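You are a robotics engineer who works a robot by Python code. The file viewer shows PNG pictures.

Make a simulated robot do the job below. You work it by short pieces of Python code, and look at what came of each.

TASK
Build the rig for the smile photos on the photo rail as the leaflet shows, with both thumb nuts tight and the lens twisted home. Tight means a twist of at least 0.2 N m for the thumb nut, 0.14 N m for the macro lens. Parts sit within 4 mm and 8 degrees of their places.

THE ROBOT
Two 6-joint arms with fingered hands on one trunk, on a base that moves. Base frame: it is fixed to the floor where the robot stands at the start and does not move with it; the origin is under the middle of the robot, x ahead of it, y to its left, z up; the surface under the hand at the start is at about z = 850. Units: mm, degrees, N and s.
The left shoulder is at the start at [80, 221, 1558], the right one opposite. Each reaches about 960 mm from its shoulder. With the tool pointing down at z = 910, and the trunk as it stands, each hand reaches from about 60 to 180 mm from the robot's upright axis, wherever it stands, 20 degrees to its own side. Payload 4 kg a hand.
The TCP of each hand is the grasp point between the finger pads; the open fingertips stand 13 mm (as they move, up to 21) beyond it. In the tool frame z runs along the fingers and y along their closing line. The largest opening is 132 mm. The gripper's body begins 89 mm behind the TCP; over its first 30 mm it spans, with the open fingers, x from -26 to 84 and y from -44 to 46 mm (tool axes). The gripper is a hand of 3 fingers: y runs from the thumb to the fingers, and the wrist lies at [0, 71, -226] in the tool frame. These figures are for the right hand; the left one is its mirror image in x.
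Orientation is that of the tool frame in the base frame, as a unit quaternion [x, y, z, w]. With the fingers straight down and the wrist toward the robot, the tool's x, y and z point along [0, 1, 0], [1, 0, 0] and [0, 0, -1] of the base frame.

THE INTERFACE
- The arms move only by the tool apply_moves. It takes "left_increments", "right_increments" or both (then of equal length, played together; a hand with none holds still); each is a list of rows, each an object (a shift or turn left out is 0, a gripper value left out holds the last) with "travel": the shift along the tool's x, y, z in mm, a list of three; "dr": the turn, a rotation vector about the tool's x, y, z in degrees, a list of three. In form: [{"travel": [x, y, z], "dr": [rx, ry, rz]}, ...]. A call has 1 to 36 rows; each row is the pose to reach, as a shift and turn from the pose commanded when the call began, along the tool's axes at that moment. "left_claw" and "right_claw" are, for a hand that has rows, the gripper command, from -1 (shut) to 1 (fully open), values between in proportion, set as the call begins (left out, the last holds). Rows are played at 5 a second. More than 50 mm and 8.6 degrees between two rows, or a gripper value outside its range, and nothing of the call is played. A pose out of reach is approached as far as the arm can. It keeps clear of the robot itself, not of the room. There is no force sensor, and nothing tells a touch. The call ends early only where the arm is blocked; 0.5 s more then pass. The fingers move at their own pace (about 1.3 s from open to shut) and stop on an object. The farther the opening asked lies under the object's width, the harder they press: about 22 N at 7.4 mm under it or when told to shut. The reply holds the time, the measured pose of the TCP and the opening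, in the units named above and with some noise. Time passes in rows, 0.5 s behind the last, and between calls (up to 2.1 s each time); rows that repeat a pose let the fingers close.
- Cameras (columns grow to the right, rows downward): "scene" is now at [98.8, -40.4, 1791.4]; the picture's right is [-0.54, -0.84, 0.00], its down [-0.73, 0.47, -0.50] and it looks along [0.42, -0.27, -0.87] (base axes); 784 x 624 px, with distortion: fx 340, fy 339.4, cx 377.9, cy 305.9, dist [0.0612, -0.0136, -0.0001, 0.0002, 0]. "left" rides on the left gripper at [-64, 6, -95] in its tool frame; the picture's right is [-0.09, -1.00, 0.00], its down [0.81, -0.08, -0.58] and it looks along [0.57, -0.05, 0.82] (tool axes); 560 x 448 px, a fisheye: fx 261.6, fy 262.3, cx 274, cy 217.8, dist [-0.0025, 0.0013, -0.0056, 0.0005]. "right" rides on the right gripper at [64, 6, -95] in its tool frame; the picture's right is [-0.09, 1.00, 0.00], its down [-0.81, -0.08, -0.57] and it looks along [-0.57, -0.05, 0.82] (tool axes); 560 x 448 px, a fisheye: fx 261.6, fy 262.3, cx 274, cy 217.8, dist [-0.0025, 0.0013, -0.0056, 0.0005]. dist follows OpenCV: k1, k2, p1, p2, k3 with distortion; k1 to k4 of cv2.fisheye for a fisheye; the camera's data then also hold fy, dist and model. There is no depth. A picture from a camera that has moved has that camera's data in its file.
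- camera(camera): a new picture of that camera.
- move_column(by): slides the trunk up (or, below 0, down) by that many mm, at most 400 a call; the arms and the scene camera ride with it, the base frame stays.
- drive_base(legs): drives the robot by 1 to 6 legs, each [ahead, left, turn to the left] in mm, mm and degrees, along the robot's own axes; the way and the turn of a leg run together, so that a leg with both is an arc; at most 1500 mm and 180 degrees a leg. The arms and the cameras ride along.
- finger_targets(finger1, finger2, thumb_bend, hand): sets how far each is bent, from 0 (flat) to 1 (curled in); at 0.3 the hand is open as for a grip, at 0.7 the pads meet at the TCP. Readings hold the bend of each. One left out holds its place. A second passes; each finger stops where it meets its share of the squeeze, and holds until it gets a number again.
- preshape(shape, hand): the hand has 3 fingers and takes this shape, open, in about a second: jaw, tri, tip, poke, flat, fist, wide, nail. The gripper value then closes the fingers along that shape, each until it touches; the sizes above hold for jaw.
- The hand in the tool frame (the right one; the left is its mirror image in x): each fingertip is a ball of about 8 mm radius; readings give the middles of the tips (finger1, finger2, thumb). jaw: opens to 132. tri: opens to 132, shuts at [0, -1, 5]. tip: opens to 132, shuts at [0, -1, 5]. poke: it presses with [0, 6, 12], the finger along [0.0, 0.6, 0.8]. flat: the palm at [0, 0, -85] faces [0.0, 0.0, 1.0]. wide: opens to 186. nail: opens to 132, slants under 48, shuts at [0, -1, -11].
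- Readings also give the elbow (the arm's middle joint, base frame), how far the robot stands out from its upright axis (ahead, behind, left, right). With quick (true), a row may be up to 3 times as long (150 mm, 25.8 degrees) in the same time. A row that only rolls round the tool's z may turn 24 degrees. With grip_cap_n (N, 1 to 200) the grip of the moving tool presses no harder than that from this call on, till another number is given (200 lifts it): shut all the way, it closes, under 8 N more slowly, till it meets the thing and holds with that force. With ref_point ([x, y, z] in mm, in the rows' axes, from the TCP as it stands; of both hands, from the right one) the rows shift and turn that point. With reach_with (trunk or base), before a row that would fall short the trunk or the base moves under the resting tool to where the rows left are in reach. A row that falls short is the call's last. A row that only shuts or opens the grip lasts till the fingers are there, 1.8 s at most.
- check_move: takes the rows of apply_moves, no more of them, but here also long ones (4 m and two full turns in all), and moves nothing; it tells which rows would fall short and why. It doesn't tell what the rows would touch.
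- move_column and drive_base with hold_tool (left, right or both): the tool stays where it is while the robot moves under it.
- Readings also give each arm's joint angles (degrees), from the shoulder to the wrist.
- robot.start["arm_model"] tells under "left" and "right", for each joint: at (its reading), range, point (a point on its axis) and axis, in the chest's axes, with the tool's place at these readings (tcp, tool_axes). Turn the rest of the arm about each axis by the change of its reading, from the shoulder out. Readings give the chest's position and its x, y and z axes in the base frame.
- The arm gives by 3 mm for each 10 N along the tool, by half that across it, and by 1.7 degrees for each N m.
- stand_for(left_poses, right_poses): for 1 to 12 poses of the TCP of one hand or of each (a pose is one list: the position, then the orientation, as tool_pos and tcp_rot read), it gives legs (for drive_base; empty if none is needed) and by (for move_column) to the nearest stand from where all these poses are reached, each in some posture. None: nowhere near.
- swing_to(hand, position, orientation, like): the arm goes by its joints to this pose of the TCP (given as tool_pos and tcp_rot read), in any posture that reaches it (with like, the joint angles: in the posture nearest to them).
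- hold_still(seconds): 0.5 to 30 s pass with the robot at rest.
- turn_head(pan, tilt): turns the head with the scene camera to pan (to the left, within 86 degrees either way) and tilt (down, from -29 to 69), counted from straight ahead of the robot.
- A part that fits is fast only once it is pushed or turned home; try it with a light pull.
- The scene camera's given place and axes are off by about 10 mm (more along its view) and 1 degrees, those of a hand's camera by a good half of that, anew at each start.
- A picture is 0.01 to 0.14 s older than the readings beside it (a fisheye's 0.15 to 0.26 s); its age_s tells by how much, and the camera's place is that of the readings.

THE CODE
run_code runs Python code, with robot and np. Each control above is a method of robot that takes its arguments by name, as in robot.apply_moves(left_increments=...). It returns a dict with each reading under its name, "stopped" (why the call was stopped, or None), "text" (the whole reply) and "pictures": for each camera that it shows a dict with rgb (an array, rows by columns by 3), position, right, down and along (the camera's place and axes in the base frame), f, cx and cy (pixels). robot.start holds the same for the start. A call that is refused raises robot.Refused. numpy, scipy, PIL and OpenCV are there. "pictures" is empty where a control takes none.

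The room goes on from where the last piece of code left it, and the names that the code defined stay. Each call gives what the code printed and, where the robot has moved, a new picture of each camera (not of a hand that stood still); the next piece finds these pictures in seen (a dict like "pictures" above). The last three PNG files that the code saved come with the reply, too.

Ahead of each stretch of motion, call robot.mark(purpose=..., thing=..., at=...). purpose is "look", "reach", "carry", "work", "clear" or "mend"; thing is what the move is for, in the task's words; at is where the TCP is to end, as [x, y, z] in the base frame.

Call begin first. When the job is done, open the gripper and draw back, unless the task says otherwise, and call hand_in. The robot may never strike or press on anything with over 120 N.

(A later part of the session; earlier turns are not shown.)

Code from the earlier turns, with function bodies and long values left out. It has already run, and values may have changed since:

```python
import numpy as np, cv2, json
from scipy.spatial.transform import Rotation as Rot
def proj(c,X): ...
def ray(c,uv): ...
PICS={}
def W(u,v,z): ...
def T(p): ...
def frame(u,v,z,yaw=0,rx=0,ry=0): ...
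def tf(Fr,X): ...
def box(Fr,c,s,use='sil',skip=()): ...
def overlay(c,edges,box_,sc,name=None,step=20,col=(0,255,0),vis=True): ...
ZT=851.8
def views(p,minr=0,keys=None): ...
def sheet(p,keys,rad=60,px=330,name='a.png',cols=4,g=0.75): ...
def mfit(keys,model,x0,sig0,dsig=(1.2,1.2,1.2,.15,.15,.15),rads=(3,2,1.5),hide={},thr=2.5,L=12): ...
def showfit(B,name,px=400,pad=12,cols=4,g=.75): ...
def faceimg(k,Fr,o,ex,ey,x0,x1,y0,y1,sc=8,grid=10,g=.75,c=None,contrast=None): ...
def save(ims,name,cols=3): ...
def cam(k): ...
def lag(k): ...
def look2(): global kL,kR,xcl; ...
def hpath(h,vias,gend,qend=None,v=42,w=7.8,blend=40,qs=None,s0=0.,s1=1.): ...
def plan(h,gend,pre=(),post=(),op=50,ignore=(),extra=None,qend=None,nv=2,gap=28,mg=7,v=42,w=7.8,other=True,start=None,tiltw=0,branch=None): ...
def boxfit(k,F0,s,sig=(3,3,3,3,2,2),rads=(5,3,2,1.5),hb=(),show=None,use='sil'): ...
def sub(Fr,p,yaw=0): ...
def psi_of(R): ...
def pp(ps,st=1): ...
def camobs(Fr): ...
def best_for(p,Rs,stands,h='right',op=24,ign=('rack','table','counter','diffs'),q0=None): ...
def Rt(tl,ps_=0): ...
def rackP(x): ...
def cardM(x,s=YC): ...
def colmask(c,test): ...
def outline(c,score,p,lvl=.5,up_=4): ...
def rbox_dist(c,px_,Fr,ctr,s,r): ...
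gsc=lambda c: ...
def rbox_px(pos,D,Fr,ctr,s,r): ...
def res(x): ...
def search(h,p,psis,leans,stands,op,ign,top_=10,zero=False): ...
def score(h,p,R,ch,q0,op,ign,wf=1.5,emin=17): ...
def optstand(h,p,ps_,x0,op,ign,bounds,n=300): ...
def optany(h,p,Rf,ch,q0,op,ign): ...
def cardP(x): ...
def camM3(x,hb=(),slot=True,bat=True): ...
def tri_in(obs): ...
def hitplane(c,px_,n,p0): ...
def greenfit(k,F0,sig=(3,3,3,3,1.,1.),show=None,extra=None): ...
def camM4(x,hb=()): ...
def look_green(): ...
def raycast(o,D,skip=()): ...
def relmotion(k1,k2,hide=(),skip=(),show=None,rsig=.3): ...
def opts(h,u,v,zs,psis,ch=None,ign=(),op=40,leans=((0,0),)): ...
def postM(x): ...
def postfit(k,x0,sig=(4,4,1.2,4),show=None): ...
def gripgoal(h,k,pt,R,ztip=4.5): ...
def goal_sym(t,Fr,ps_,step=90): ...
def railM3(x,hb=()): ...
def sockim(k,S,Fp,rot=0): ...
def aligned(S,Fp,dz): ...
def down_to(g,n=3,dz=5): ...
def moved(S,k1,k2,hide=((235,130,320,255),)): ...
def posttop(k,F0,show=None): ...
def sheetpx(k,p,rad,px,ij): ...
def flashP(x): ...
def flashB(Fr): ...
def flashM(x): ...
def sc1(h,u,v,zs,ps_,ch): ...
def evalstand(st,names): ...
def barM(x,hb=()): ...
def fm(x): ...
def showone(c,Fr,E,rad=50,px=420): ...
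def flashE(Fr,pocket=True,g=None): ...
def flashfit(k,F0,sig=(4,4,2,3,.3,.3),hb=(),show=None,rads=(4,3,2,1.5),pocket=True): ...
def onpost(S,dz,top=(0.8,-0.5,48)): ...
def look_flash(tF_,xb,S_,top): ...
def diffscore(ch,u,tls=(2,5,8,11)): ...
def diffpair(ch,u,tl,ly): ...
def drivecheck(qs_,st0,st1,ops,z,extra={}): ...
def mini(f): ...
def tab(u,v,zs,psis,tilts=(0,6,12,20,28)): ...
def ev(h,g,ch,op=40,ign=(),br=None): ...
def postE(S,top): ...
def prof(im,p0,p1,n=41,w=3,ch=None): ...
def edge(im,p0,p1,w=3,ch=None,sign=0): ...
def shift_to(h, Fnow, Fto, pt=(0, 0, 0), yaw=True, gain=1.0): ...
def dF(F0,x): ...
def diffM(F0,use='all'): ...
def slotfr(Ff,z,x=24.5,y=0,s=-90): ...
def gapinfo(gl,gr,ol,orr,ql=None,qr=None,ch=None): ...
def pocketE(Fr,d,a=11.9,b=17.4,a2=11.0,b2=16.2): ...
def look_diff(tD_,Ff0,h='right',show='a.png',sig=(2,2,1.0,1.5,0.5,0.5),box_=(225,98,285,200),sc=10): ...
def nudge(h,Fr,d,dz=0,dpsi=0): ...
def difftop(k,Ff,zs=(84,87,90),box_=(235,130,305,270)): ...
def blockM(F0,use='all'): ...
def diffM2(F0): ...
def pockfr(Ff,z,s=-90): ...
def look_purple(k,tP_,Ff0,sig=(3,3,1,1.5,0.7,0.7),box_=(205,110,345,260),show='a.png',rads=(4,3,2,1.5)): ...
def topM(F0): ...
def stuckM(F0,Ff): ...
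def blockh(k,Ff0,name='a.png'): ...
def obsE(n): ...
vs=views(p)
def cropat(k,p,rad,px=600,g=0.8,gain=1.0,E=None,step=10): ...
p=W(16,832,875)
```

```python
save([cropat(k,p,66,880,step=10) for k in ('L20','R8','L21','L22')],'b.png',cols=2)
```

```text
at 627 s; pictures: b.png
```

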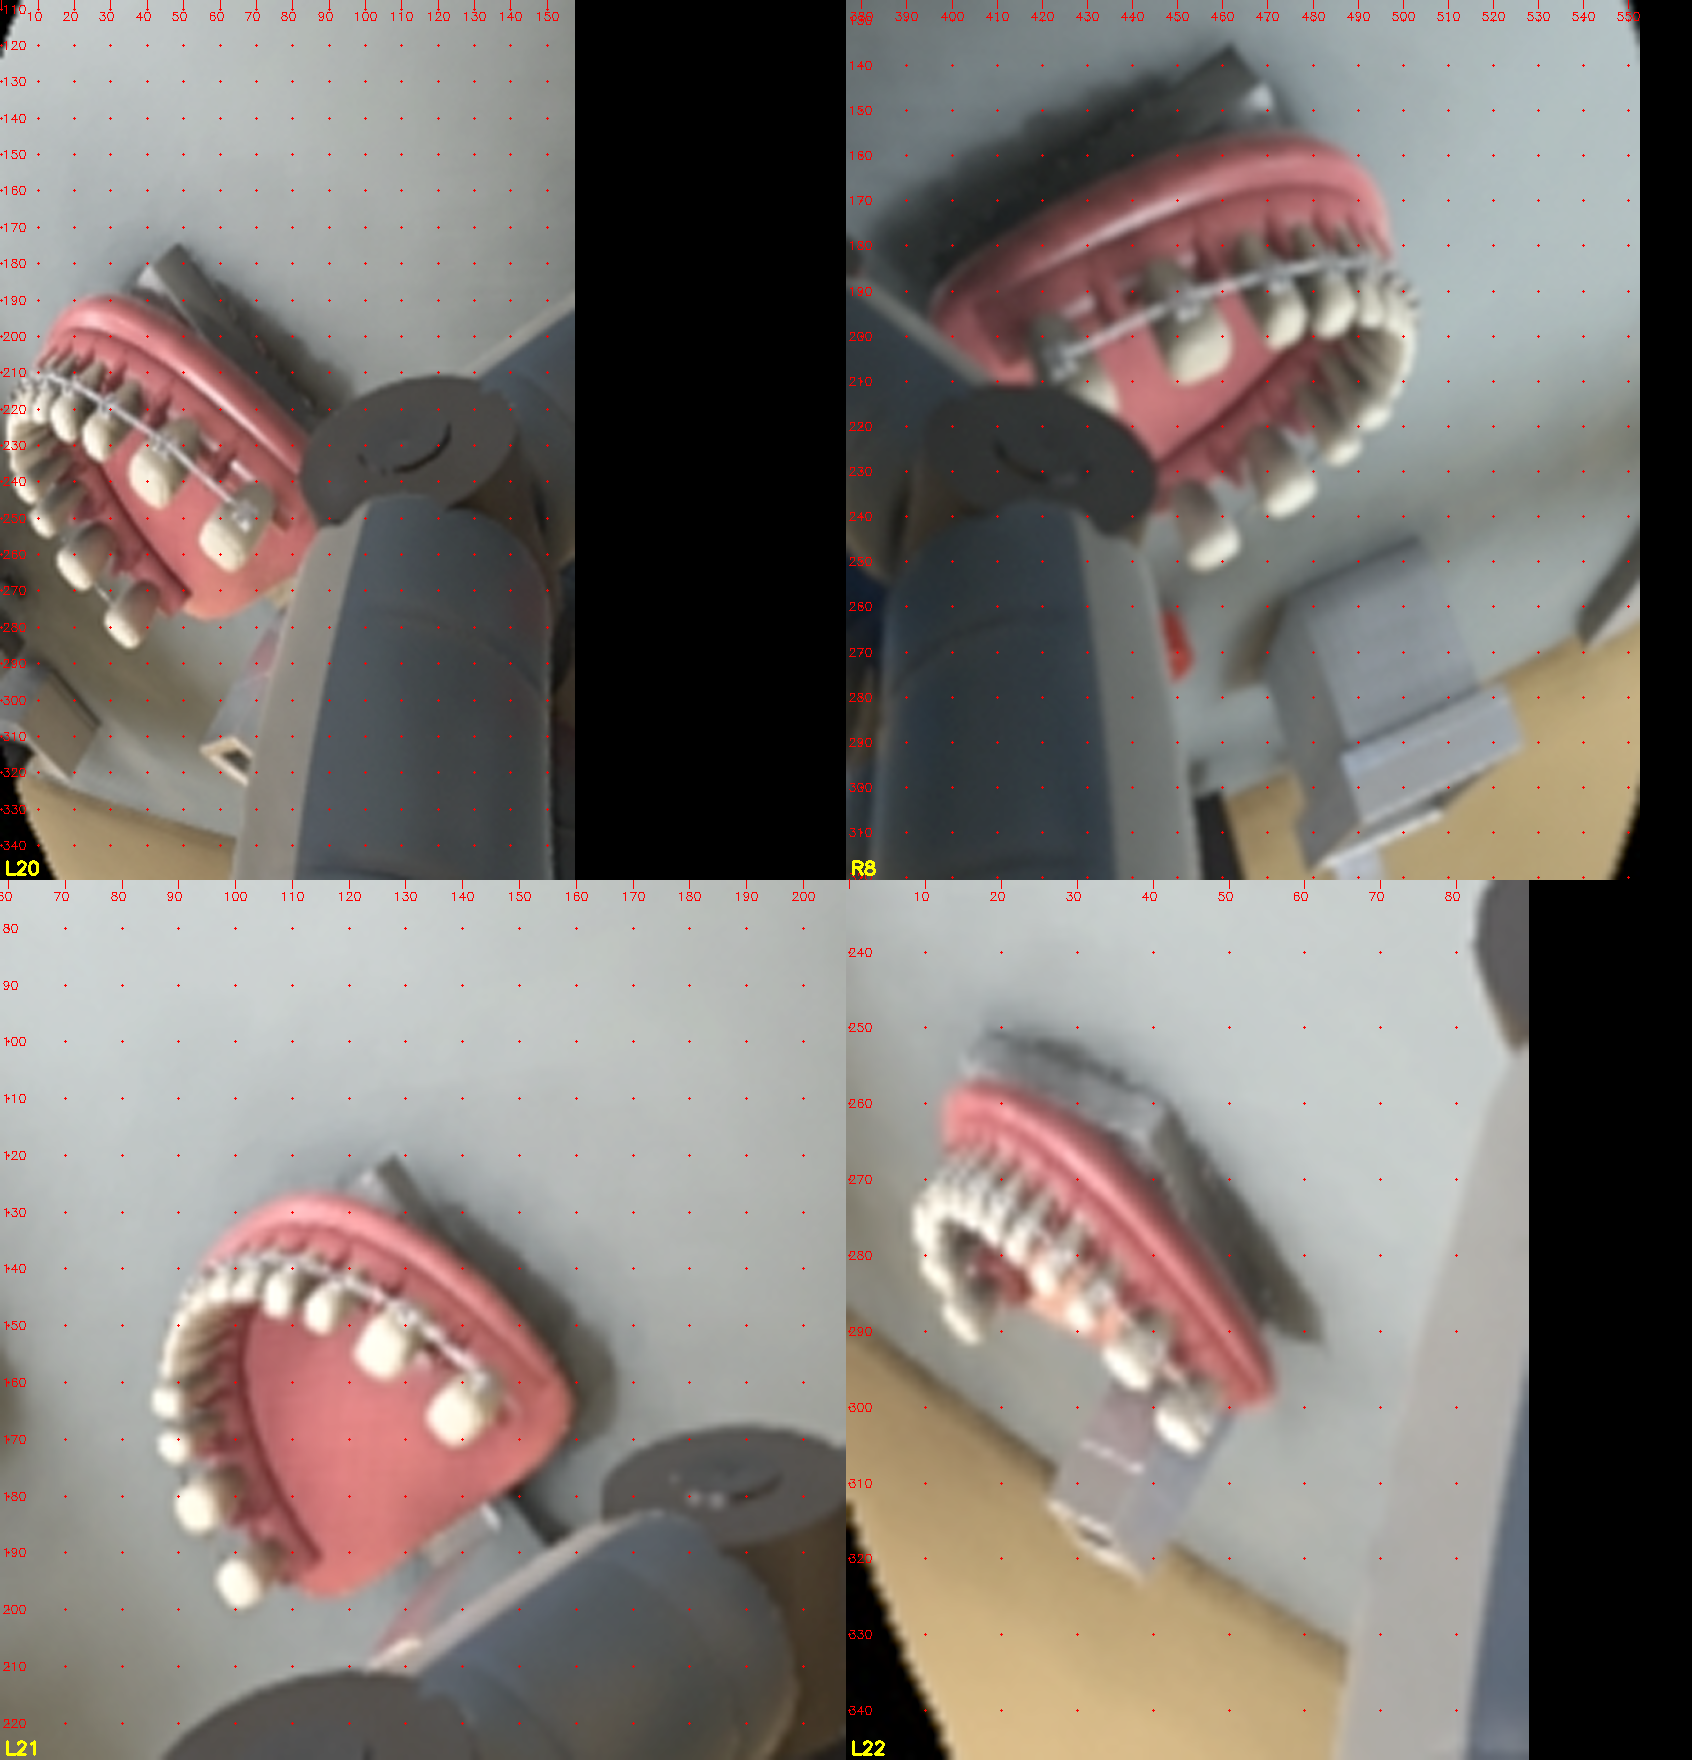

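```python
from scipy.optimize import least_squares
def jpts(g):
    f,fh,px,s,zt,mx,my,mz,nx,ny,nz=g
    return dict(Pfl=(px-s,s,zt),Pfr=(px-s,-s,zt),Pbl=(px+s,s,zt),Pbr=(px+s,-s,zt),Ml=(mx,my,mz),Mr=(mx,-my,mz),Nl=(nx,ny,nz),Nr=(nx,-ny,nz),
                FLb=(-f,f,0),FLt=(-f,f,fh),FRb=(-f,-f,0),FRt=(-f,-f,fh))
obsJ={'L2':dict(Ml=(352,135),Nl=(334.5,127.5),Mr=(304,193),Nr=(292,179.5),Pfl=(359.5,180.5),Pfr=(345.3,197),Pbl=(374,191),Pbr=(359,206.5),FRt=(266.5,147.5)),
'R12':dict(Mr=(445,150),Nr=(447.3,134.7),Ml=(489.3,138.7),Nl=(487.2,125.3),Pfr=(469.3,172.5),Pfl=(483,168.3),Pbl=(482.5,182),Pbr=(469,186.5),FRb=(426.5,100.5),FRt=(430.5,104)),
'R250':dict(Mr=(208.5,79.2),Nr=(213.4,87.8),Ml=(182,106.8),Nl=(189.3,111.6),Pfr=(186.5,78.7),Pfl=(178.7,87.5),Pbl=(172.3,80.5),Pbr=(180,72.3)),
'L253':dict(Ml=(475.7,248.3),Nl=(466.6,254.7),Mr=(479,274.5),Nr=(469.8,277.7),Pfl=(494.6,258.7),Pbl=(503.7,253.7),Pbr=(504.6,261.3),Pfr=(496,266.3),FLb=(442.3,246),FLt=(445,249.5)),
'L21':dict(Ml=(138.8,166.7),Nl=(125.8,154.7),Mr=(100.3,195.7),Nr=(93,182.3),FLb=(128,120),FLt=(123.7,123.5)),
'L20':dict(FLb=(49,174.5),FLt=(41,181),Ml=(60.5,258),Nl=(41,240),Mr=(33.5,280),Nr=(20.5,264.5),Pfr=(55,312)),
'R8':dict(FRb=(461.7,135.5),FRt=(468.5,144),Nr=(454.5,205.5),Ml=(458,247.5),Nl=(475,235.5)),
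'L22':dict(FLb=(42,259.5),FLt=(39.5,263.5),FRb=(17.5,250.5),FRt=(14.5,254),Pfr=(26,313),Pfl=(33.5,316.5),Pbl=(39,323)),
'L225':dict(FLb=(436.5,141),FLt=(434,146),FRb=(375,127.5),FRt=(373,133.5),Ml=(426,207.5),Nl=(423,195.5),Mr=(363.5,186.5),Nr=(364,176),Pfl=(395,229.5),Pfr=(378.5,220))}
def bundle(obs,ptsf,x0,g0,sg0,vs={},dflt=(1.5,0.2),s=0.6,zfix=ZT):
    keys=list(obs); ng=len(g0)
    def res(X):
        Fr=frame(X[0],X[1],zfix,X[2]); P=ptsf(X[3:3+ng]); r=[]
        for i,k in enumerate(keys):
            d=X[3+ng+6*i:3+ng+6*i+6]; c=cam(k); Q=Rot.from_rotvec(np.radians(d[3:])).as_matrix()
            names=list(obs[k]); Xw=np.array([tf(Fr,np.array(P[n],float)) for n in names])
            Xw=(Xw-c['position'])@Q.T+c['position']+d[:3]
            r+=list(((proj(c,Xw)-np.array([obs[k][n] for n in names]))/s).ravel())
            sp,sr=vs.get(k,dflt); r+=list(d[:3]/sp)+list(d[3:]/sr)
        r+=list((X[3:3+ng]-np.array(g0))/np.array(sg0))
        return np.array(r)
    X0=np.r_[x0,g0,np.zeros(6*len(keys))]
    o=least_squares(res,X0,loss='soft_l1'); C=np.linalg.inv(o.jac.T@o.jac)
    print('rms',np.sqrt(np.mean(o.fun**2)).round(2)); print(np.round(o.x[:3+ng],1)); print(np.sqrt(np.diag(C))[:3+ng].round(1))
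    for i,k in enumerate(keys): print(k,T(o.x[3+ng+6*i:6+ng+6*i]).round(1),o.x[6+ng+6*i:9+ng+6*i].round(1),end='; ')
    return frame(o.x[0],o.x[1],zfix,o.x[2]),o.x[3:3+ng],{k:o.x[3+ng+6*i:9+ng+6*i] for i,k in enumerate(keys)}
FJ,gJ,dJ=bundle(obsJ,jpts,[22,820,100],[24,7,45,8,50,22,27,34,10,24,34],[10]*11,vs={'L225':(20,6),'L2':(4,0.5)})
```

```text
rms 1.29
[ 40.5 840.1 109.2  24.1   7.2  40.8   7.7  46.   13.1  27.7  32.2  -0.7  24.4  32.2]
[0.8 0.8 0.2 0.3 0.3 0.4 0.1 0.4 0.4 0.2 0.4 0.3 0.2 0.4]
L2 [-28.  -51.7   1.3] [ 0.6  0.2 -1.7]; R12 [-0.   0.6 -0.3] [-0.  -0.1  0.1]; R250 [ 0.  -0.3 -0.3] [ 0.   0.1 -0. ]; L253 [-0.2  0.2 -0.2] [ 0. -0.  0.]; L21 [0.2 1.1 0.7] [-0.1 -0.  -0. ]; L20 [ 0.8  0.7 -0.6] [0.1 0.  0. ]; R8 [ 0.2 -0.8  1.2] [-0.   0.   0.1]; L22 [-0.5 -0.6 -0.6] [0.  0.  0.1]; L225 [ 0.  -8.4 -3.7] [-1.  -1.8  0.9];
at 627 s; pictures: none, as the robot has not moved
```

```python
FJ,gJ,dJ=bundle(obsJ,jpts,[40,840,109],gJ,[10]*11,vs={'L225':(20,6),'L2':(80,5)})
def shifted(k,d):
    c=dict(cam(k)); Q=Rot.from_rotvec(np.radians(d[3:])).as_matrix()
    c['position']=c['position']-Q.T@d[:3]
    for n in ('right','down','along'): c[n]=Q.T@np.array(c[n])
    return c
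ims=[]
for k in ('L2','R250','R12','L253'):
    ims.append(faceimg(k,FJ,[0,0,13],[1,0,0],[0,1,0],-45,60,-45,45,sc=7,grid=10,g=0.8,c=shifted(k,dJ[k])))
save(ims,'a.png',cols=2)
ims=[]
for k,y in (('L20',29),('R8',-29),('L253',29),('L22',29)):
    ims.append(faceimg(k,FJ,[0,y,0],[1,0,0],[0,0,1],-45,60,-5,60,sc=7,grid=5,g=0.8,c=shifted(k,dJ[k])))
save(ims,'b.png',cols=2)
```

```text
rms 0.73
[ 40.5 840.3 109.3  24.1   7.2  40.8   7.7  46.   13.1  27.6  32.1  -0.7  24.4  32.2]
[0.8 0.8 0.2 0.3 0.3 0.4 0.1 0.4 0.4 0.2 0.4 0.3 0.2 0.4]
L2 [-25.2 -49.2   5.1] [ 1.8  0.8 -1.7]; R12 [-0.1  0.5 -0.3] [-0.  -0.1  0.1]; R250 [ 0.  -0.4 -0.3] [ 0.   0.1 -0. ]; L253 [-0.3  0.1 -0.3] [ 0. -0.  0.]; L21 [0.2 1.  0.7] [-0.1 -0.  -0. ]; L20 [ 0.6  0.5 -0.6] [ 0.1  0.  -0. ]; R8 [ 0.2 -1.   1.3] [-0.   0.1  0. ]; L22 [-0.6 -0.6 -0.6] [0.  0.  0.1]; L225 [-0.  -8.7 -3.7] [-1.  -1.8  0.9];
at 627 s; pictures: a.png, b.png
```

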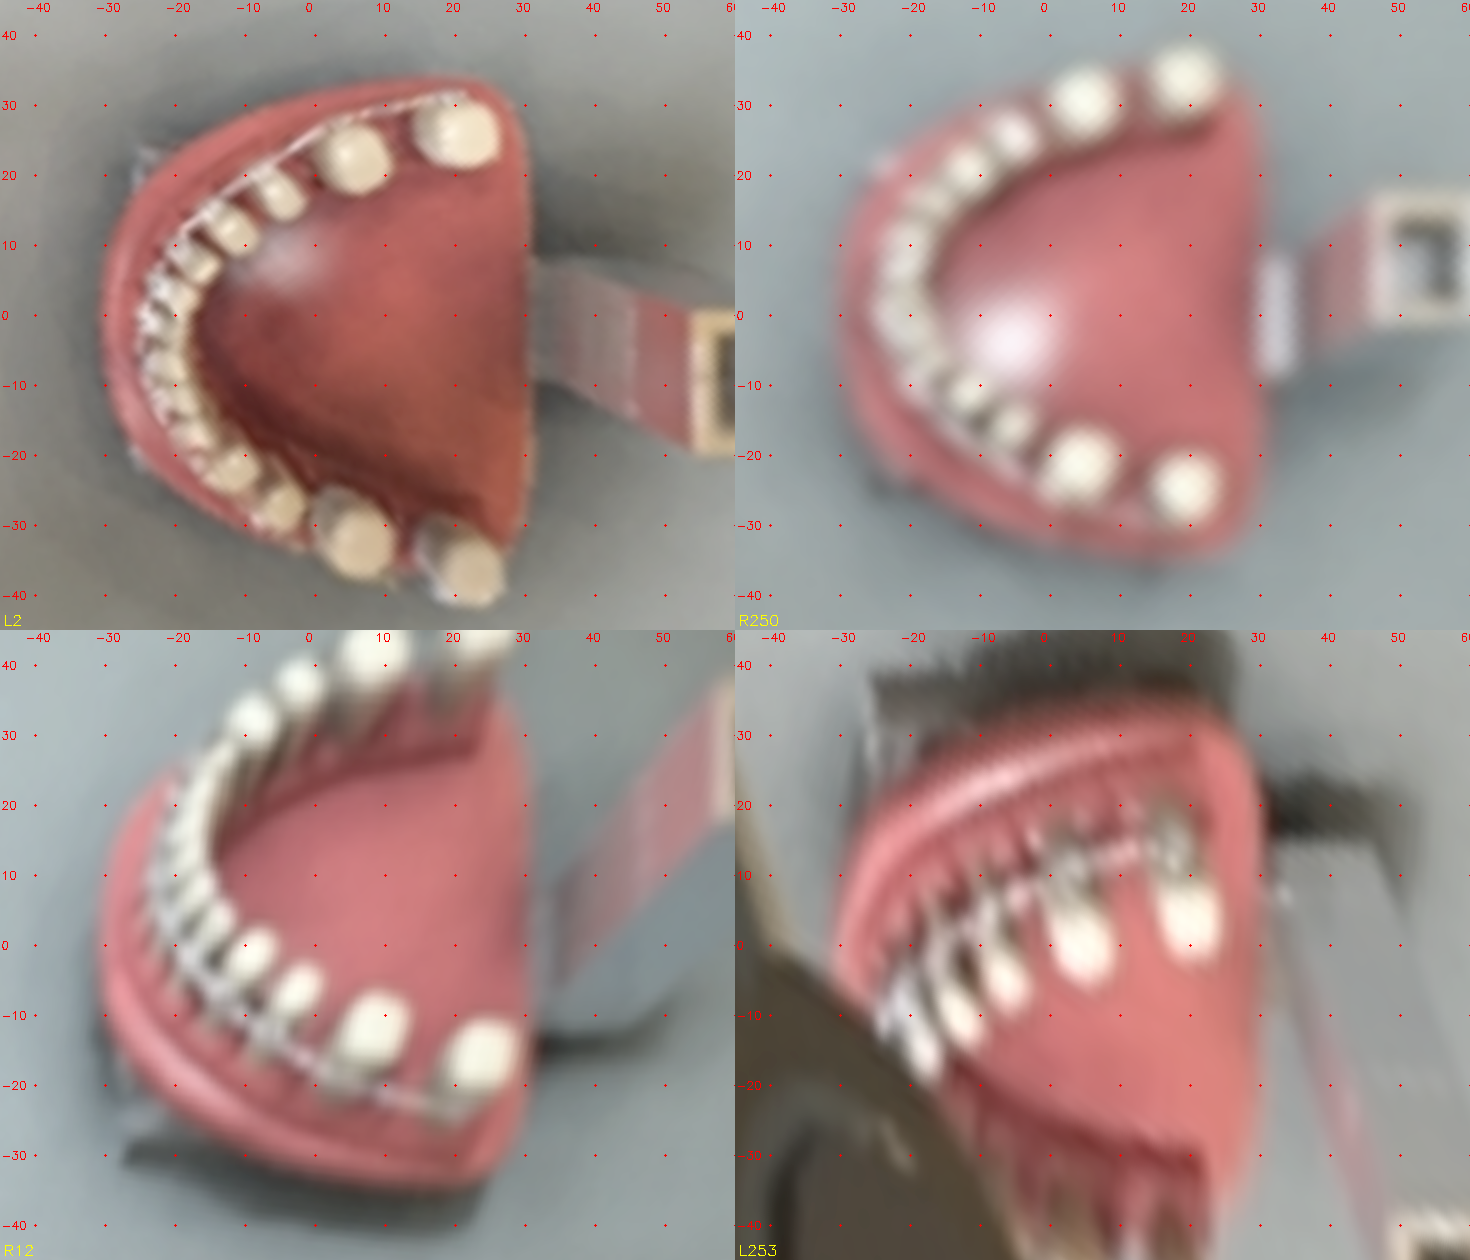

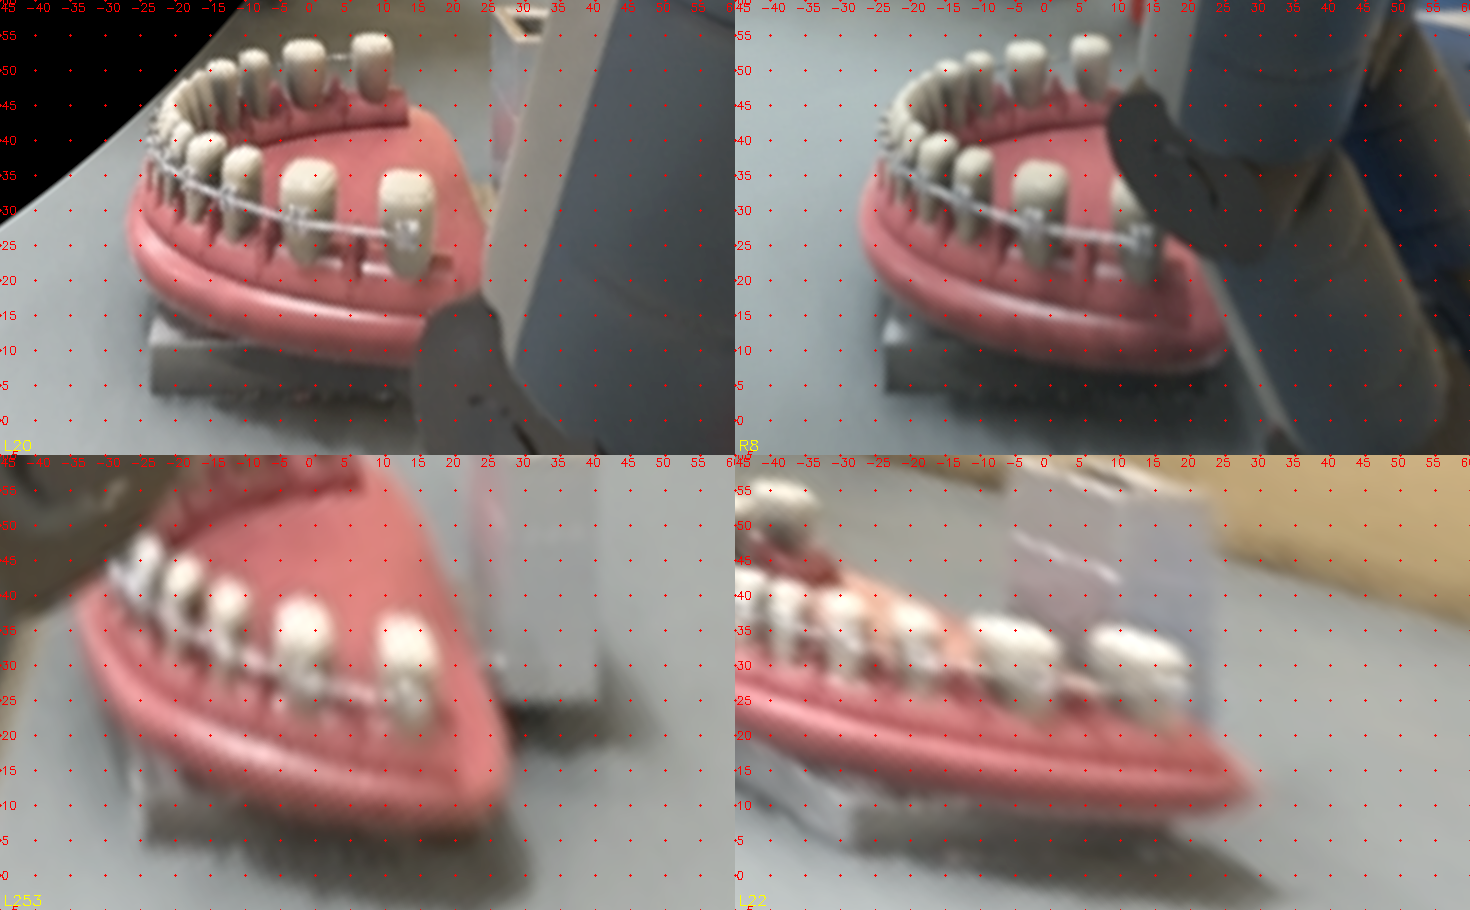

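```python
p=W(398,493,875)
vs=views(p); print([(v[0],v[1],tuple(int(a) for a in v[3])) for v in vs][:40])
sheet(p,[v[0] for v in vs[:16]],rad=62,px=420,name='a.png',cols=4,g=0.8)
```

```text
[('R200', 133, (395, 506, 1008)), ('R201', 135, (395, 504, 1010)), ('R199', 183, (395, 507, 1058)), ('R206', 198, (361, 442, 1064)), ('L161', 280, (209, 385, 1052)), ('L123', 295, (374, 500, 1169)), ('R118', 309, (243, 536, 1139)), ('R129', 311, (240, 541, 1139)), ('R125', 380, (554, 266, 1139)), ('L217', 452, (82, 773, 1037)), ('L168', 485, (-4, 361, 1113)), ('R226', 507, (144, 741, 1238)), ('R231', 507, (144, 741, 1238)), ('R250', 525, (157, 777, 1245)), ('R255', 525, (157, 777, 1245)), ('L128', 550, (-91, 519, 1127)), ('L130', 576, (-128, 504, 1110)), ('L133', 576, (-128, 503, 1110)), ('R96', 586, (-148, 619, 1047)), ('L1', 644, (-190, 441, 1134)), ('L253', 680, (-216, 687, 1096)), ('L254', 680, (-216, 687, 1096)), ('L252', 682, (-215, 687, 1104)), ('L249', 685, (-213, 683, 1123)), ('L251', 685, (-215, 687, 1116)), ('L257', 685, (-216, 689, 1107)), ('L230', 686, (-235, 682, 1060)), ('L256', 687, (-218, 687, 1109)), ('L229', 688, (-235, 683, 1067)), ('L228', 691, (-235, 683, 1080)), ('L227', 695, (-236, 680, 1091)), ('L233', 795, (-329, 563, 1191)), ('L235', 795, (-329, 563, 1191)), ('L237', 795, (-328, 563, 1191)), ('L239', 795, (-328, 563, 1191)), ('L242', 795, (-328, 563, 1191))]
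at 627 s; pictures: a.png
```

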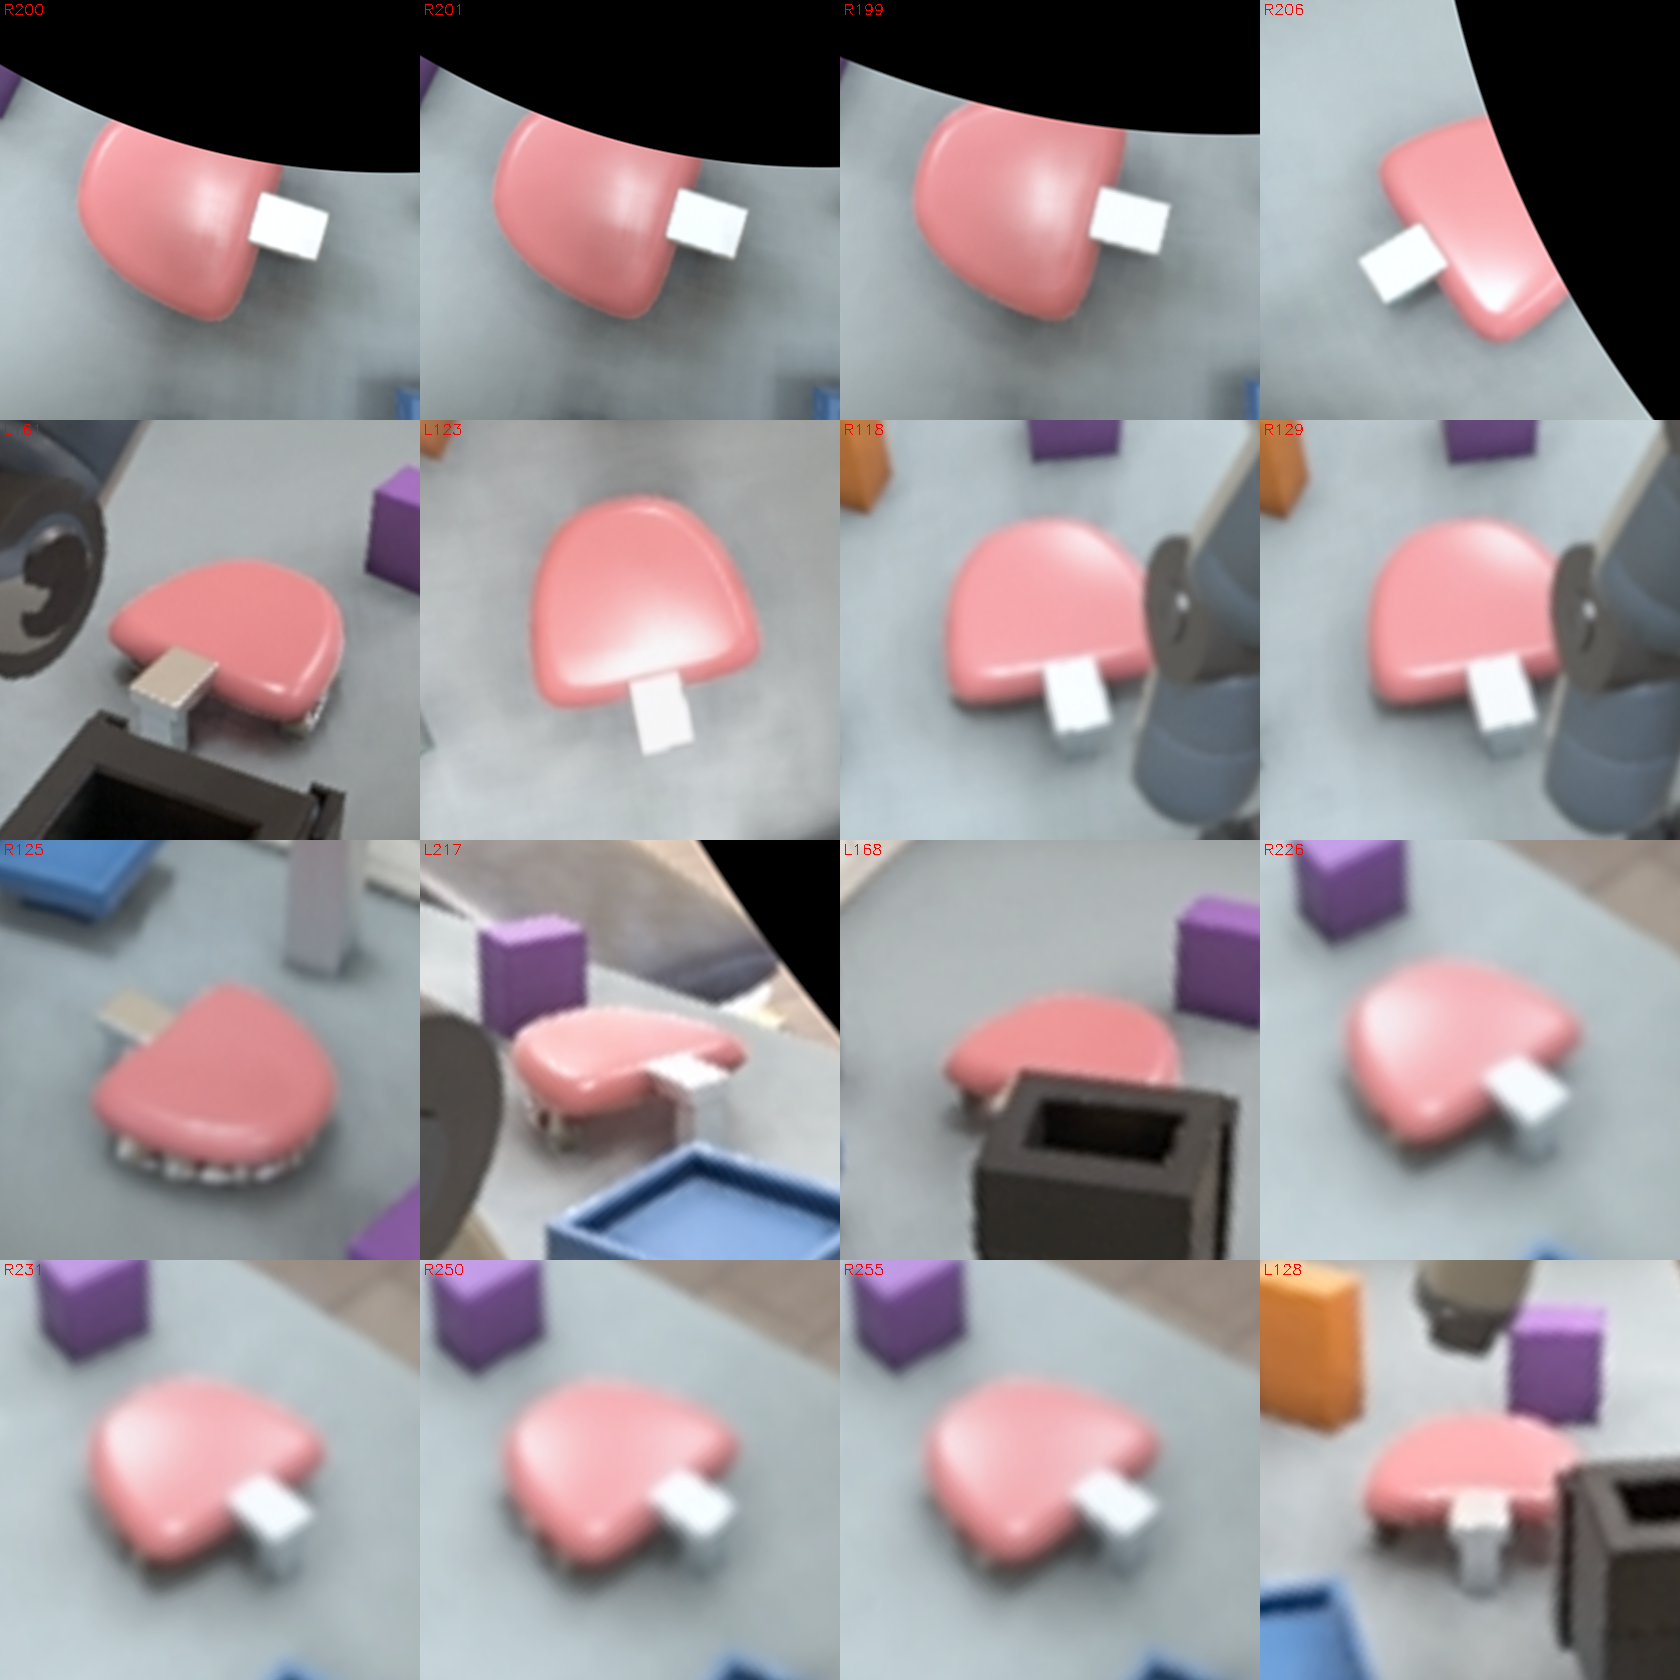

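```python
p=W(294,556,870)
vs=views(p); print([(v[0],v[1],tuple(int(a) for a in v[3])) for v in vs][:40])
sheet(p,[v[0] for v in vs[:16]],rad=52,px=420,name='b.png',cols=4,g=0.7)
```

```text
[('R200', 178, (395, 506, 1008)), ('R201', 179, (395, 504, 1010)), ('R207', 189, (361, 447, 1010)), ('R4', 191, (343, 543, 1055)), ('R208', 191, (361, 446, 1011)), ('R199', 218, (395, 507, 1058)), ('R206', 234, (361, 442, 1064)), ('R6', 252, (252, 522, 1117)), ('R118', 274, (243, 536, 1139)), ('R129', 274, (240, 541, 1139)), ('R103', 277, (262, 615, 1139)), ('L217', 346, (82, 773, 1037)), ('R0', 390, (-49, 624, 1043)), ('R5', 431, (117, 337, 1197)), ('L168', 431, (-4, 361, 1113)), ('R226', 438, (144, 741, 1238)), ('R231', 438, (144, 741, 1238)), ('R250', 456, (157, 777, 1245)), ('R255', 456, (157, 777, 1245)), ('L128', 464, (-91, 519, 1127)), ('R125', 472, (554, 266, 1139)), ('R96', 480, (-148, 619, 1047)), ('L130', 488, (-128, 504, 1110)), ('L133', 488, (-128, 503, 1110)), ('R85', 503, (-194, 515, 988)), ('R94', 507, (-194, 629, 987)), ('R65', 514, (-191, 434, 988)), ('R78', 529, (-219, 505, 990)), ('L1', 562, (-190, 441, 1134)), ('L253', 572, (-216, 687, 1096)), ('L254', 572, (-216, 687, 1096)), ('L252', 575, (-215, 687, 1104)), ('L230', 576, (-235, 682, 1060)), ('L229', 578, (-235, 683, 1067)), ('L257', 578, (-216, 689, 1107)), ('L251', 579, (-215, 687, 1116)), ('L249', 580, (-213, 683, 1123)), ('L256', 580, (-218, 687, 1109)), ('L228', 582, (-235, 683, 1080)), ('L227', 587, (-236, 680, 1091))]
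at 627 s; pictures: b.png
```

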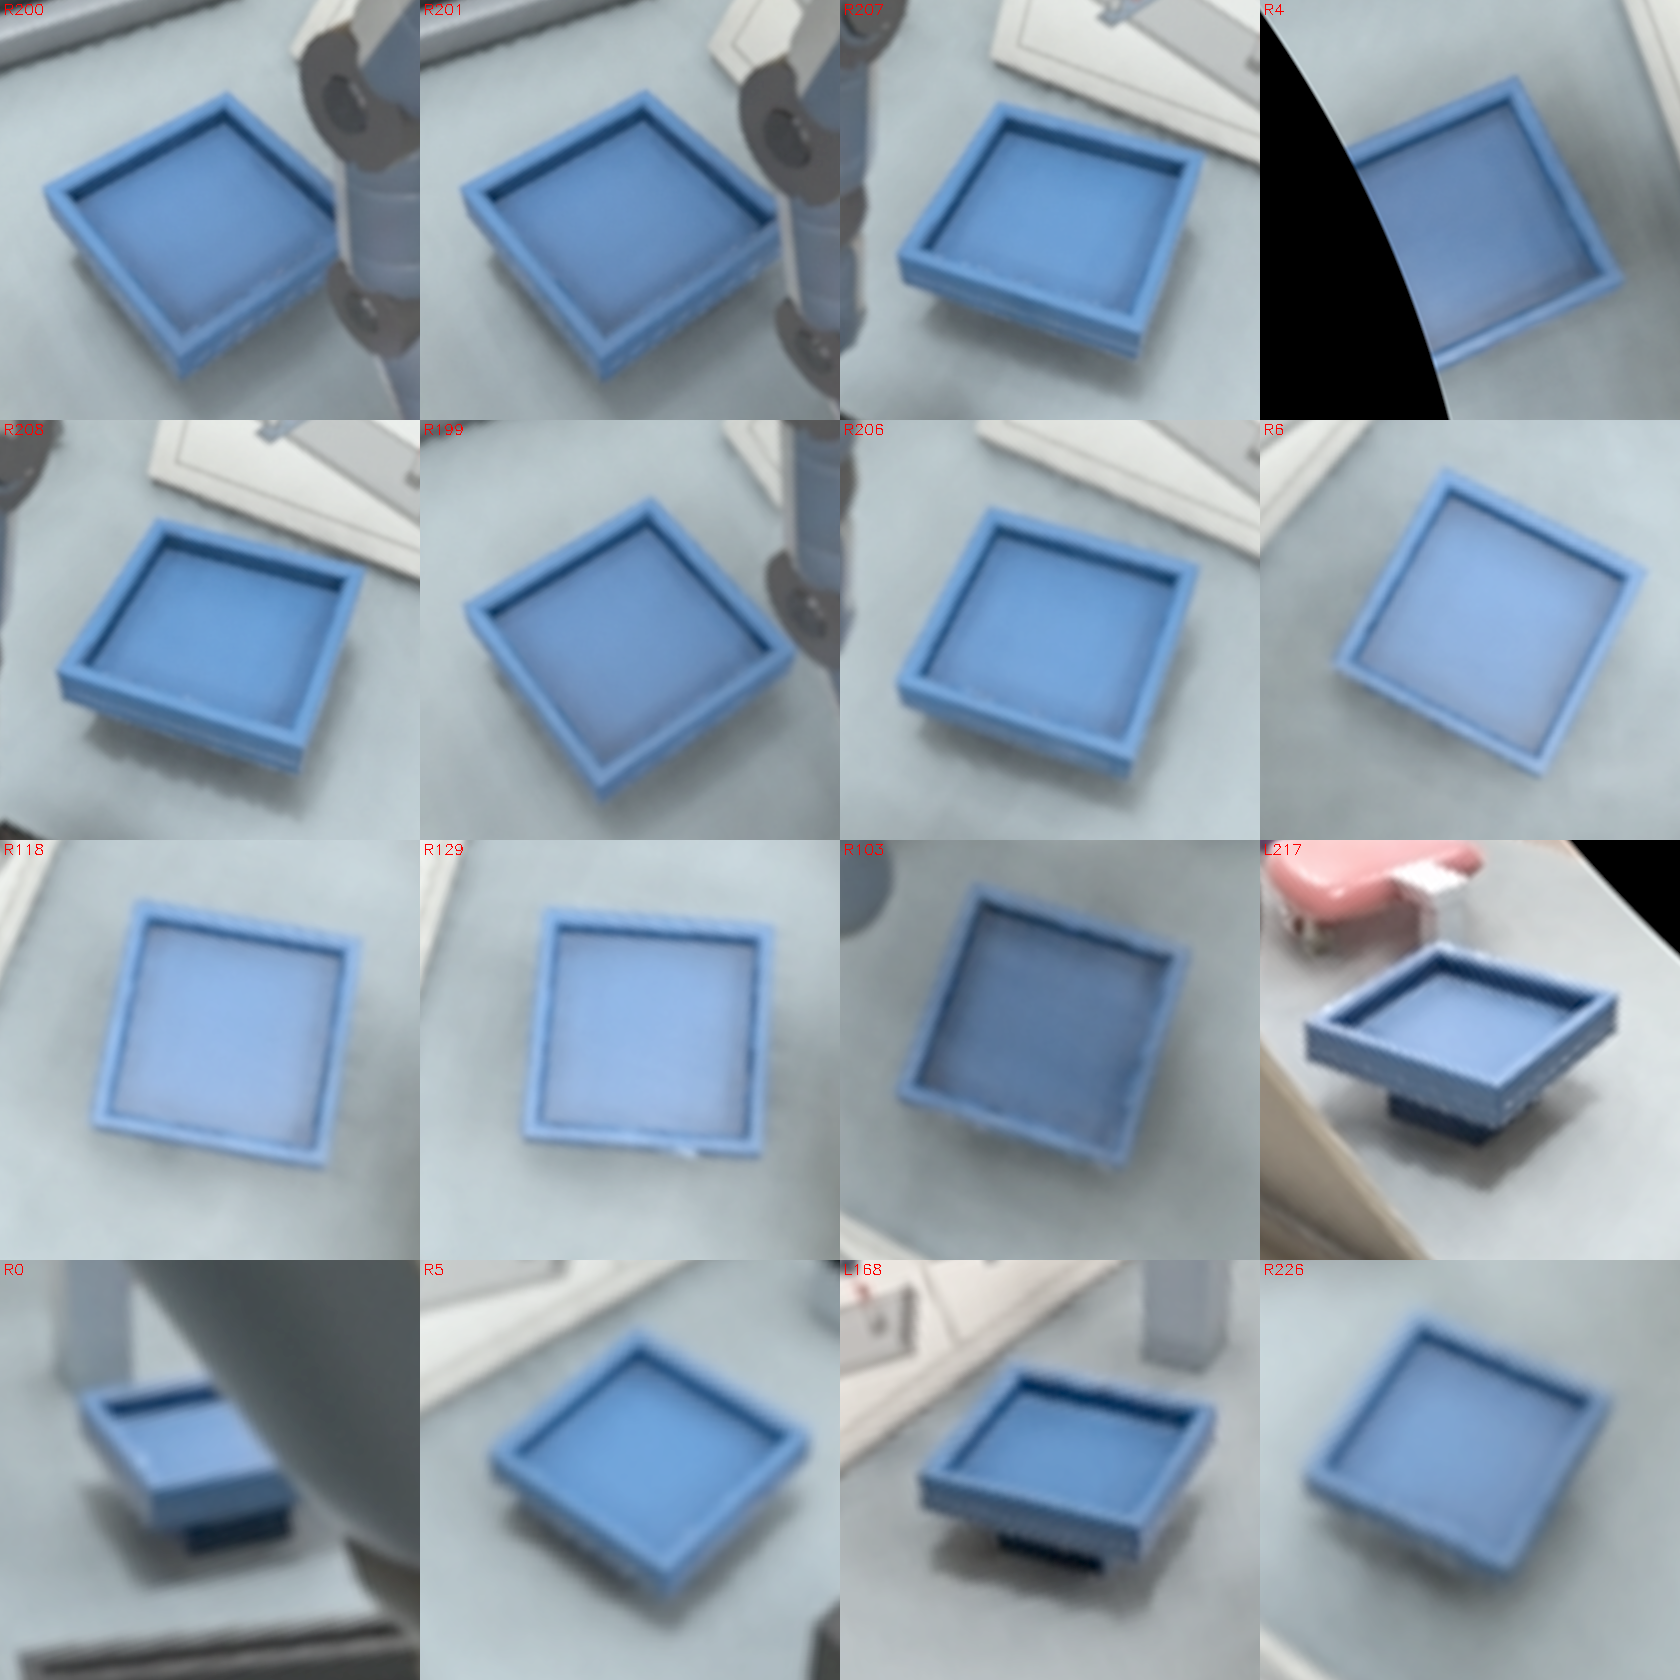

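```python
def trayE(Fr,g):
    a,b,zt,zb,cs,cx,cy,ia=g
    Bx=[(Fr,[0,0,(zt+zb)/2],[2*a,2*b,zt-zb]),(Fr,[cx,cy,zb/2],[2*cs,2*cs,zb])]
    E=box(*Bx[0],'sil')+box(*Bx[1],'sil')
    return E,Bx
def trayM(x): return trayE(frame(x[0],x[1],ZT,x[2]),x[3:])
keys=['R200','R207','R199','R206','R118','R103','L217','L168','R5','R226','R250','R125']
x,B=mfit(keys,trayM,[294,556,11,28.5,28.5,29,18,14,0,0,25],(3,3,3,1,1,3,3,0.5,2,2,0.1),dsig=(2,2,1.2,0.25,0.25,0.25),rads=(4,3,2,1.5),L=8)
showfit(B,'a.png',400); xT=x
```

```text
n,med px [(70, 0.05), (60, 0.16), (84, 0.09), (79, 0.06), (60, 0.11), (54, 0.17), (57, 0.18), (33, 0.12), (28, 0.11), (22, 0.15), (12, 0.13), (39, 0.28)]
x [296.6 554.7  10.6  26.1  25.6  28.8  17.7  13.9   2.   -1.6  25. ]
sd [0.7 0.7 0.1 0.1 0.1 0.5 0.5 0.4 0.6 0.5 0.1]
view shifts {'R200': [2.6, 0.9, 3.0], 'R207': [-0.8, 2.0, -2.9], 'R199': [-0.8, -0.0, -1.3], 'R206': [-0.7, -1.0, 0.7], 'R118': [-1.4, 1.2, 2.7], 'R103': [1.1, 0.8, -2.0], 'L217': [0.2, -1.0, 0.5], 'L168': [0.7, 0.5, 0.6], 'R5': [0.4, -0.2, -0.1], 'R226': [-1.0, -0.1, 0.1], 'R250': [-0.6, -0.0, -0.1], 'R125': [-0.8, -2.5, -0.7]}
at 627 s; pictures: a.png
```

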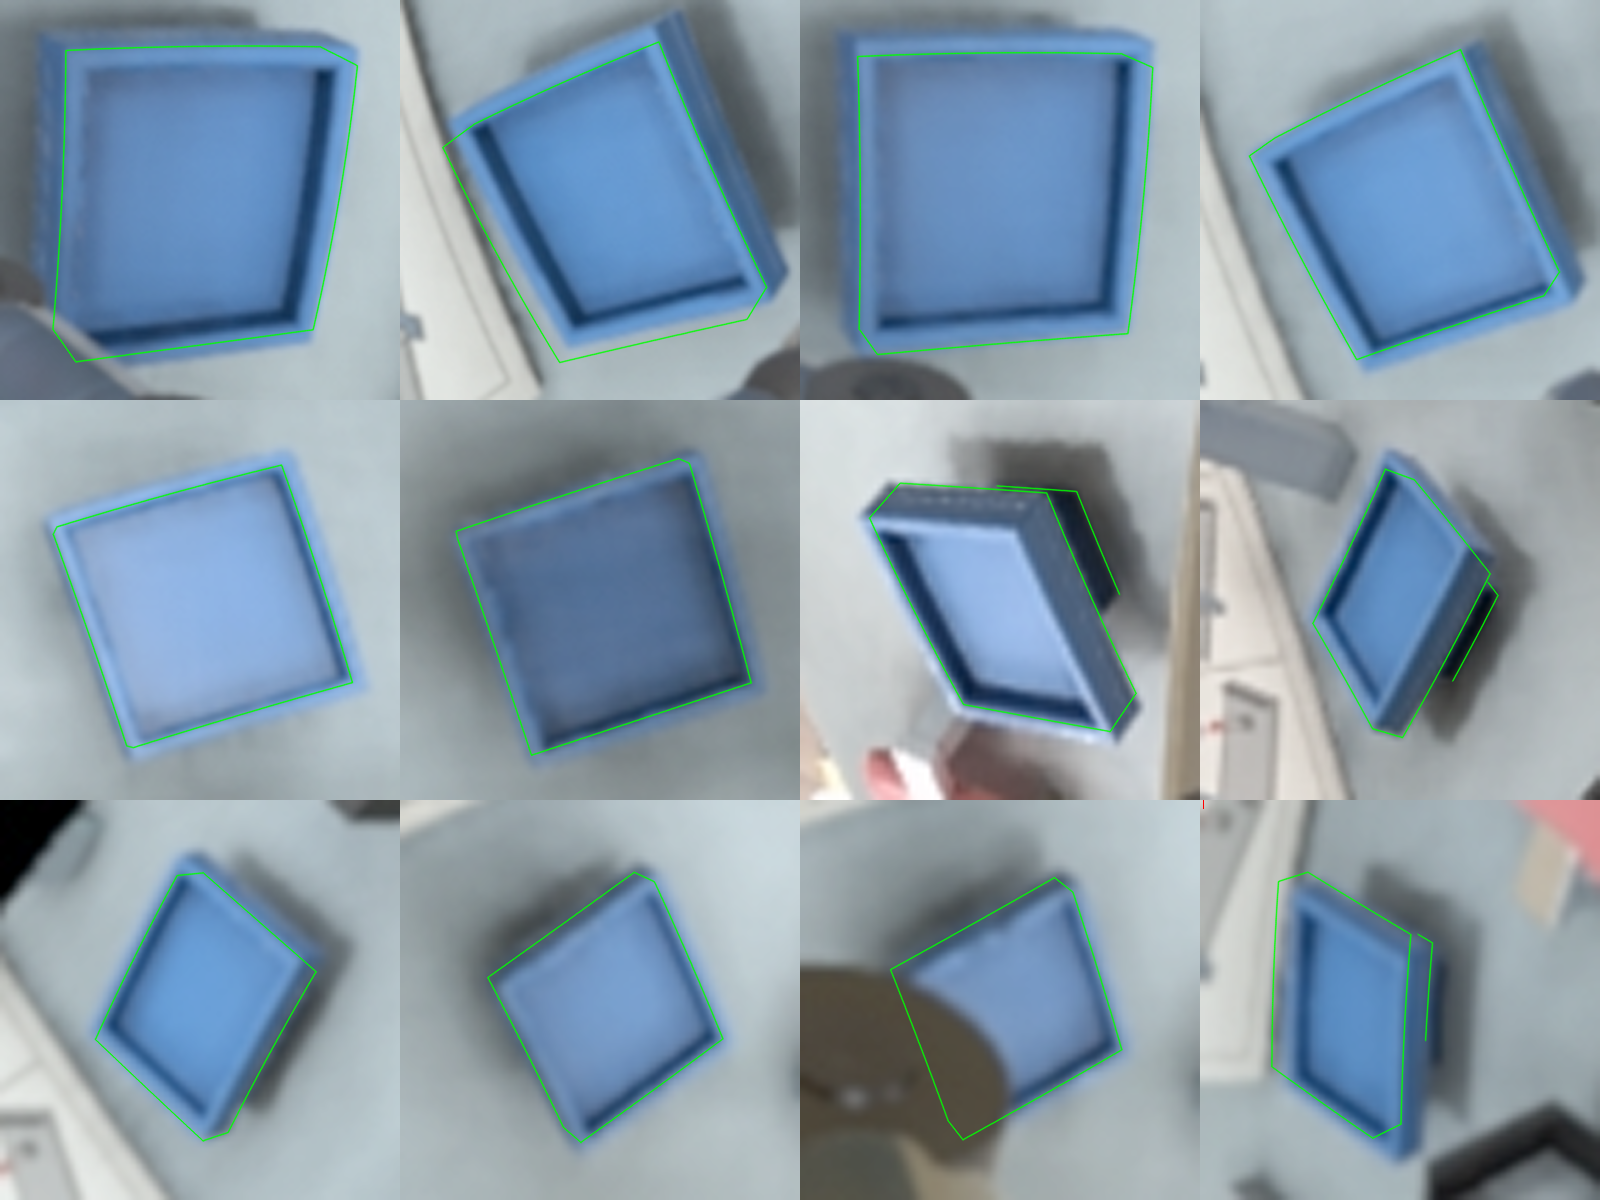

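```python
from scipy.spatial import ConvexHull
print(mini(outline)); print(mini(ray))
def blue(im): 
    im=im.astype(float); return (im[...,2]-im[...,0])/(im.sum(2)/3+25)
def pink(im):
    im=im.astype(float); return (im[...,0]-im[...,1])/(im.sum(2)/3+25)
for k in ('R200','L217','R118'):
    c=cam(k); q=proj(c,W(296,555,878)).ravel().astype(int); s=blue(c['rgb']); print(k,s[q[1],q[0]].round(2), np.round(s[q[1],q[0]-60:q[0]+61:6],2))
```

```text
proj c np .array p l1 (1) (2) 0 [] →uv; cv2 .resize score .astype np .float32 (1) None up_, up_ cv2 .INTER_LINEAR ('fx', 'fy', 'interpolation') (5) →S; S, lvl > .astype np .uint8 (1) →M; cv2 .connectedComponents M (1) →n, lab; lab int uv 1 [] up_ * (1) int uv 0 [] up_ * (1) t2 [] →l; cv2 .findContours lab, l == .astype np .uint8 (1) cv2 .RETR_EXTERNAL cv2 .CHAIN_APPROX_NONE (3) →cs, _; max cs len ('key',) (2) None None s2 0 None None s2 t3 [] .astype float (1) →C; C 0.5 + up_ / 0.5 - RET ;
uv →u, v; u, c 'cx' [] - c 'f' [] / →x, v; c 'cy' [] - c 'fy' [] / →y; np .array c 'dist' [] float (2) →d; c 'model' [] 'fisheye' bool(==) J np .hypot x, y (2) 1e-12 + →td, td; →th; range 30 (1) FOR →_, td; 1 d 0 [] th 2 ** * + d 1 [] th 4 ** * + d 2 [] th 6 ** * + d 3 [] th 8 ** * + / →th; J np .array np .sin th (1) x * td / np .sin th (1) y * td / np .cos th (1) l3 (1) →w; J x, y →b, a; range 30 (1) FOR →_; a, a * b, b * + →r2; 1 d 0 [] r2 * + d 1 [] r2 2 ** * + d 4 [] r2 3 ** * + →k; x 2 d 2 [] * a * b * - d 3 [] r2 2 a * a * + * - k / →a, y; d 2 [] r2 2 b * b * + * - 2 d 3 [] * a * b * - k / →b; J np .array a, b 1.0 l3 (1) →w, w; np .linalg .norm w (1) /= →w; Rof c (1) .T w @ RET ;
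R200 0.71 [0.1 0.2 0.5 0.7 0.6 0.7 0.7 0.7 0.7 0.7 0.7 0.7 0.7 0.8 0.9 0.7 0.1 0.1 0.1 0.1 0.1]
L217 0.49 []
R118 0.52 [0.1 0.1 0.1 0.1 0.1 0.2 0.6 0.4 0.5 0.5 0.5 0.5 0.6 0.5 0.5 0.5 0.1 0.1 0.1 0.1 0.1]
at 627 s; pictures: none, as the robot has not moved
```

```python
print(mini(cam))
def scored(k,fn,lo,hi,tag='b'):
    c=dict(PICS[k]); s=np.clip((fn(c['rgb'])-lo)/(hi-lo),0,1)*255
    c['rgb']=np.repeat(s[...,None],3,2).astype(np.uint8); TMP.append(k+tag); PICS[k+tag]=c; return k+tag
TMP=[]
def untmp():
    for k in TMP: PICS.pop(k,None)
    TMP.clear()
keys=['R200','R207','R199','R206','R118','R103','L217','L168','R5','R226','R125']
ks=[scored(k,blue,0.12,0.55) for k in keys]
x,B=mfit(ks,trayM,[295,555,10.6,28.5,28.5,29,18,14,0,0,25],(3,3,3,1,1,3,3,0.5,2,2,0.1),dsig=(3,3,1.2,0.25,0.25,0.25),rads=(8,5,3,2,1.5),L=8)
showfit(B,'a.png',400); xT=x; untmp()
```

```text
PICS k [] →c; c 'h' [] 'scene' bool(==) J scam c SC (2) RET ; _cam0 k (1) RET ;
n,med px [(86, 0.07), (93, 0.13), (79, 0.09), (78, 0.08), (61, 0.06), (61, 0.11), (52, 0.1), (47, 0.12), (43, 0.08), (36, 0.16), (39, 0.11)]
x [297.  553.   10.7  27.   26.8  26.1  27.4  14.8 -11.2   0.   25. ]
sd [0.9 0.9 0.1 0.1 0.1 0.5 0.5 0.5 0.6 0.6 0.1]
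view shifts {'R200b': [-1.0, 0.3, 2.2], 'R207b': [-0.6, 0.8, 0.1], 'R199b': [-1.6, 1.0, 1.0], 'R206b': [-0.9, 0.5, 0.6], 'R118b': [-1.0, -1.0, 2.2], 'R103b': [1.1, -0.8, -0.5], 'L217b': [0.4, -2.3, -0.3], 'L168b': [1.7, 2.8, -0.3], 'R5b': [0.6, 1.5, -0.4], 'R226b': [0.0, -2.6, -0.5], 'R125b': [-0.9, 1.7, -0.4]}
at 627 s; pictures: a.png
```

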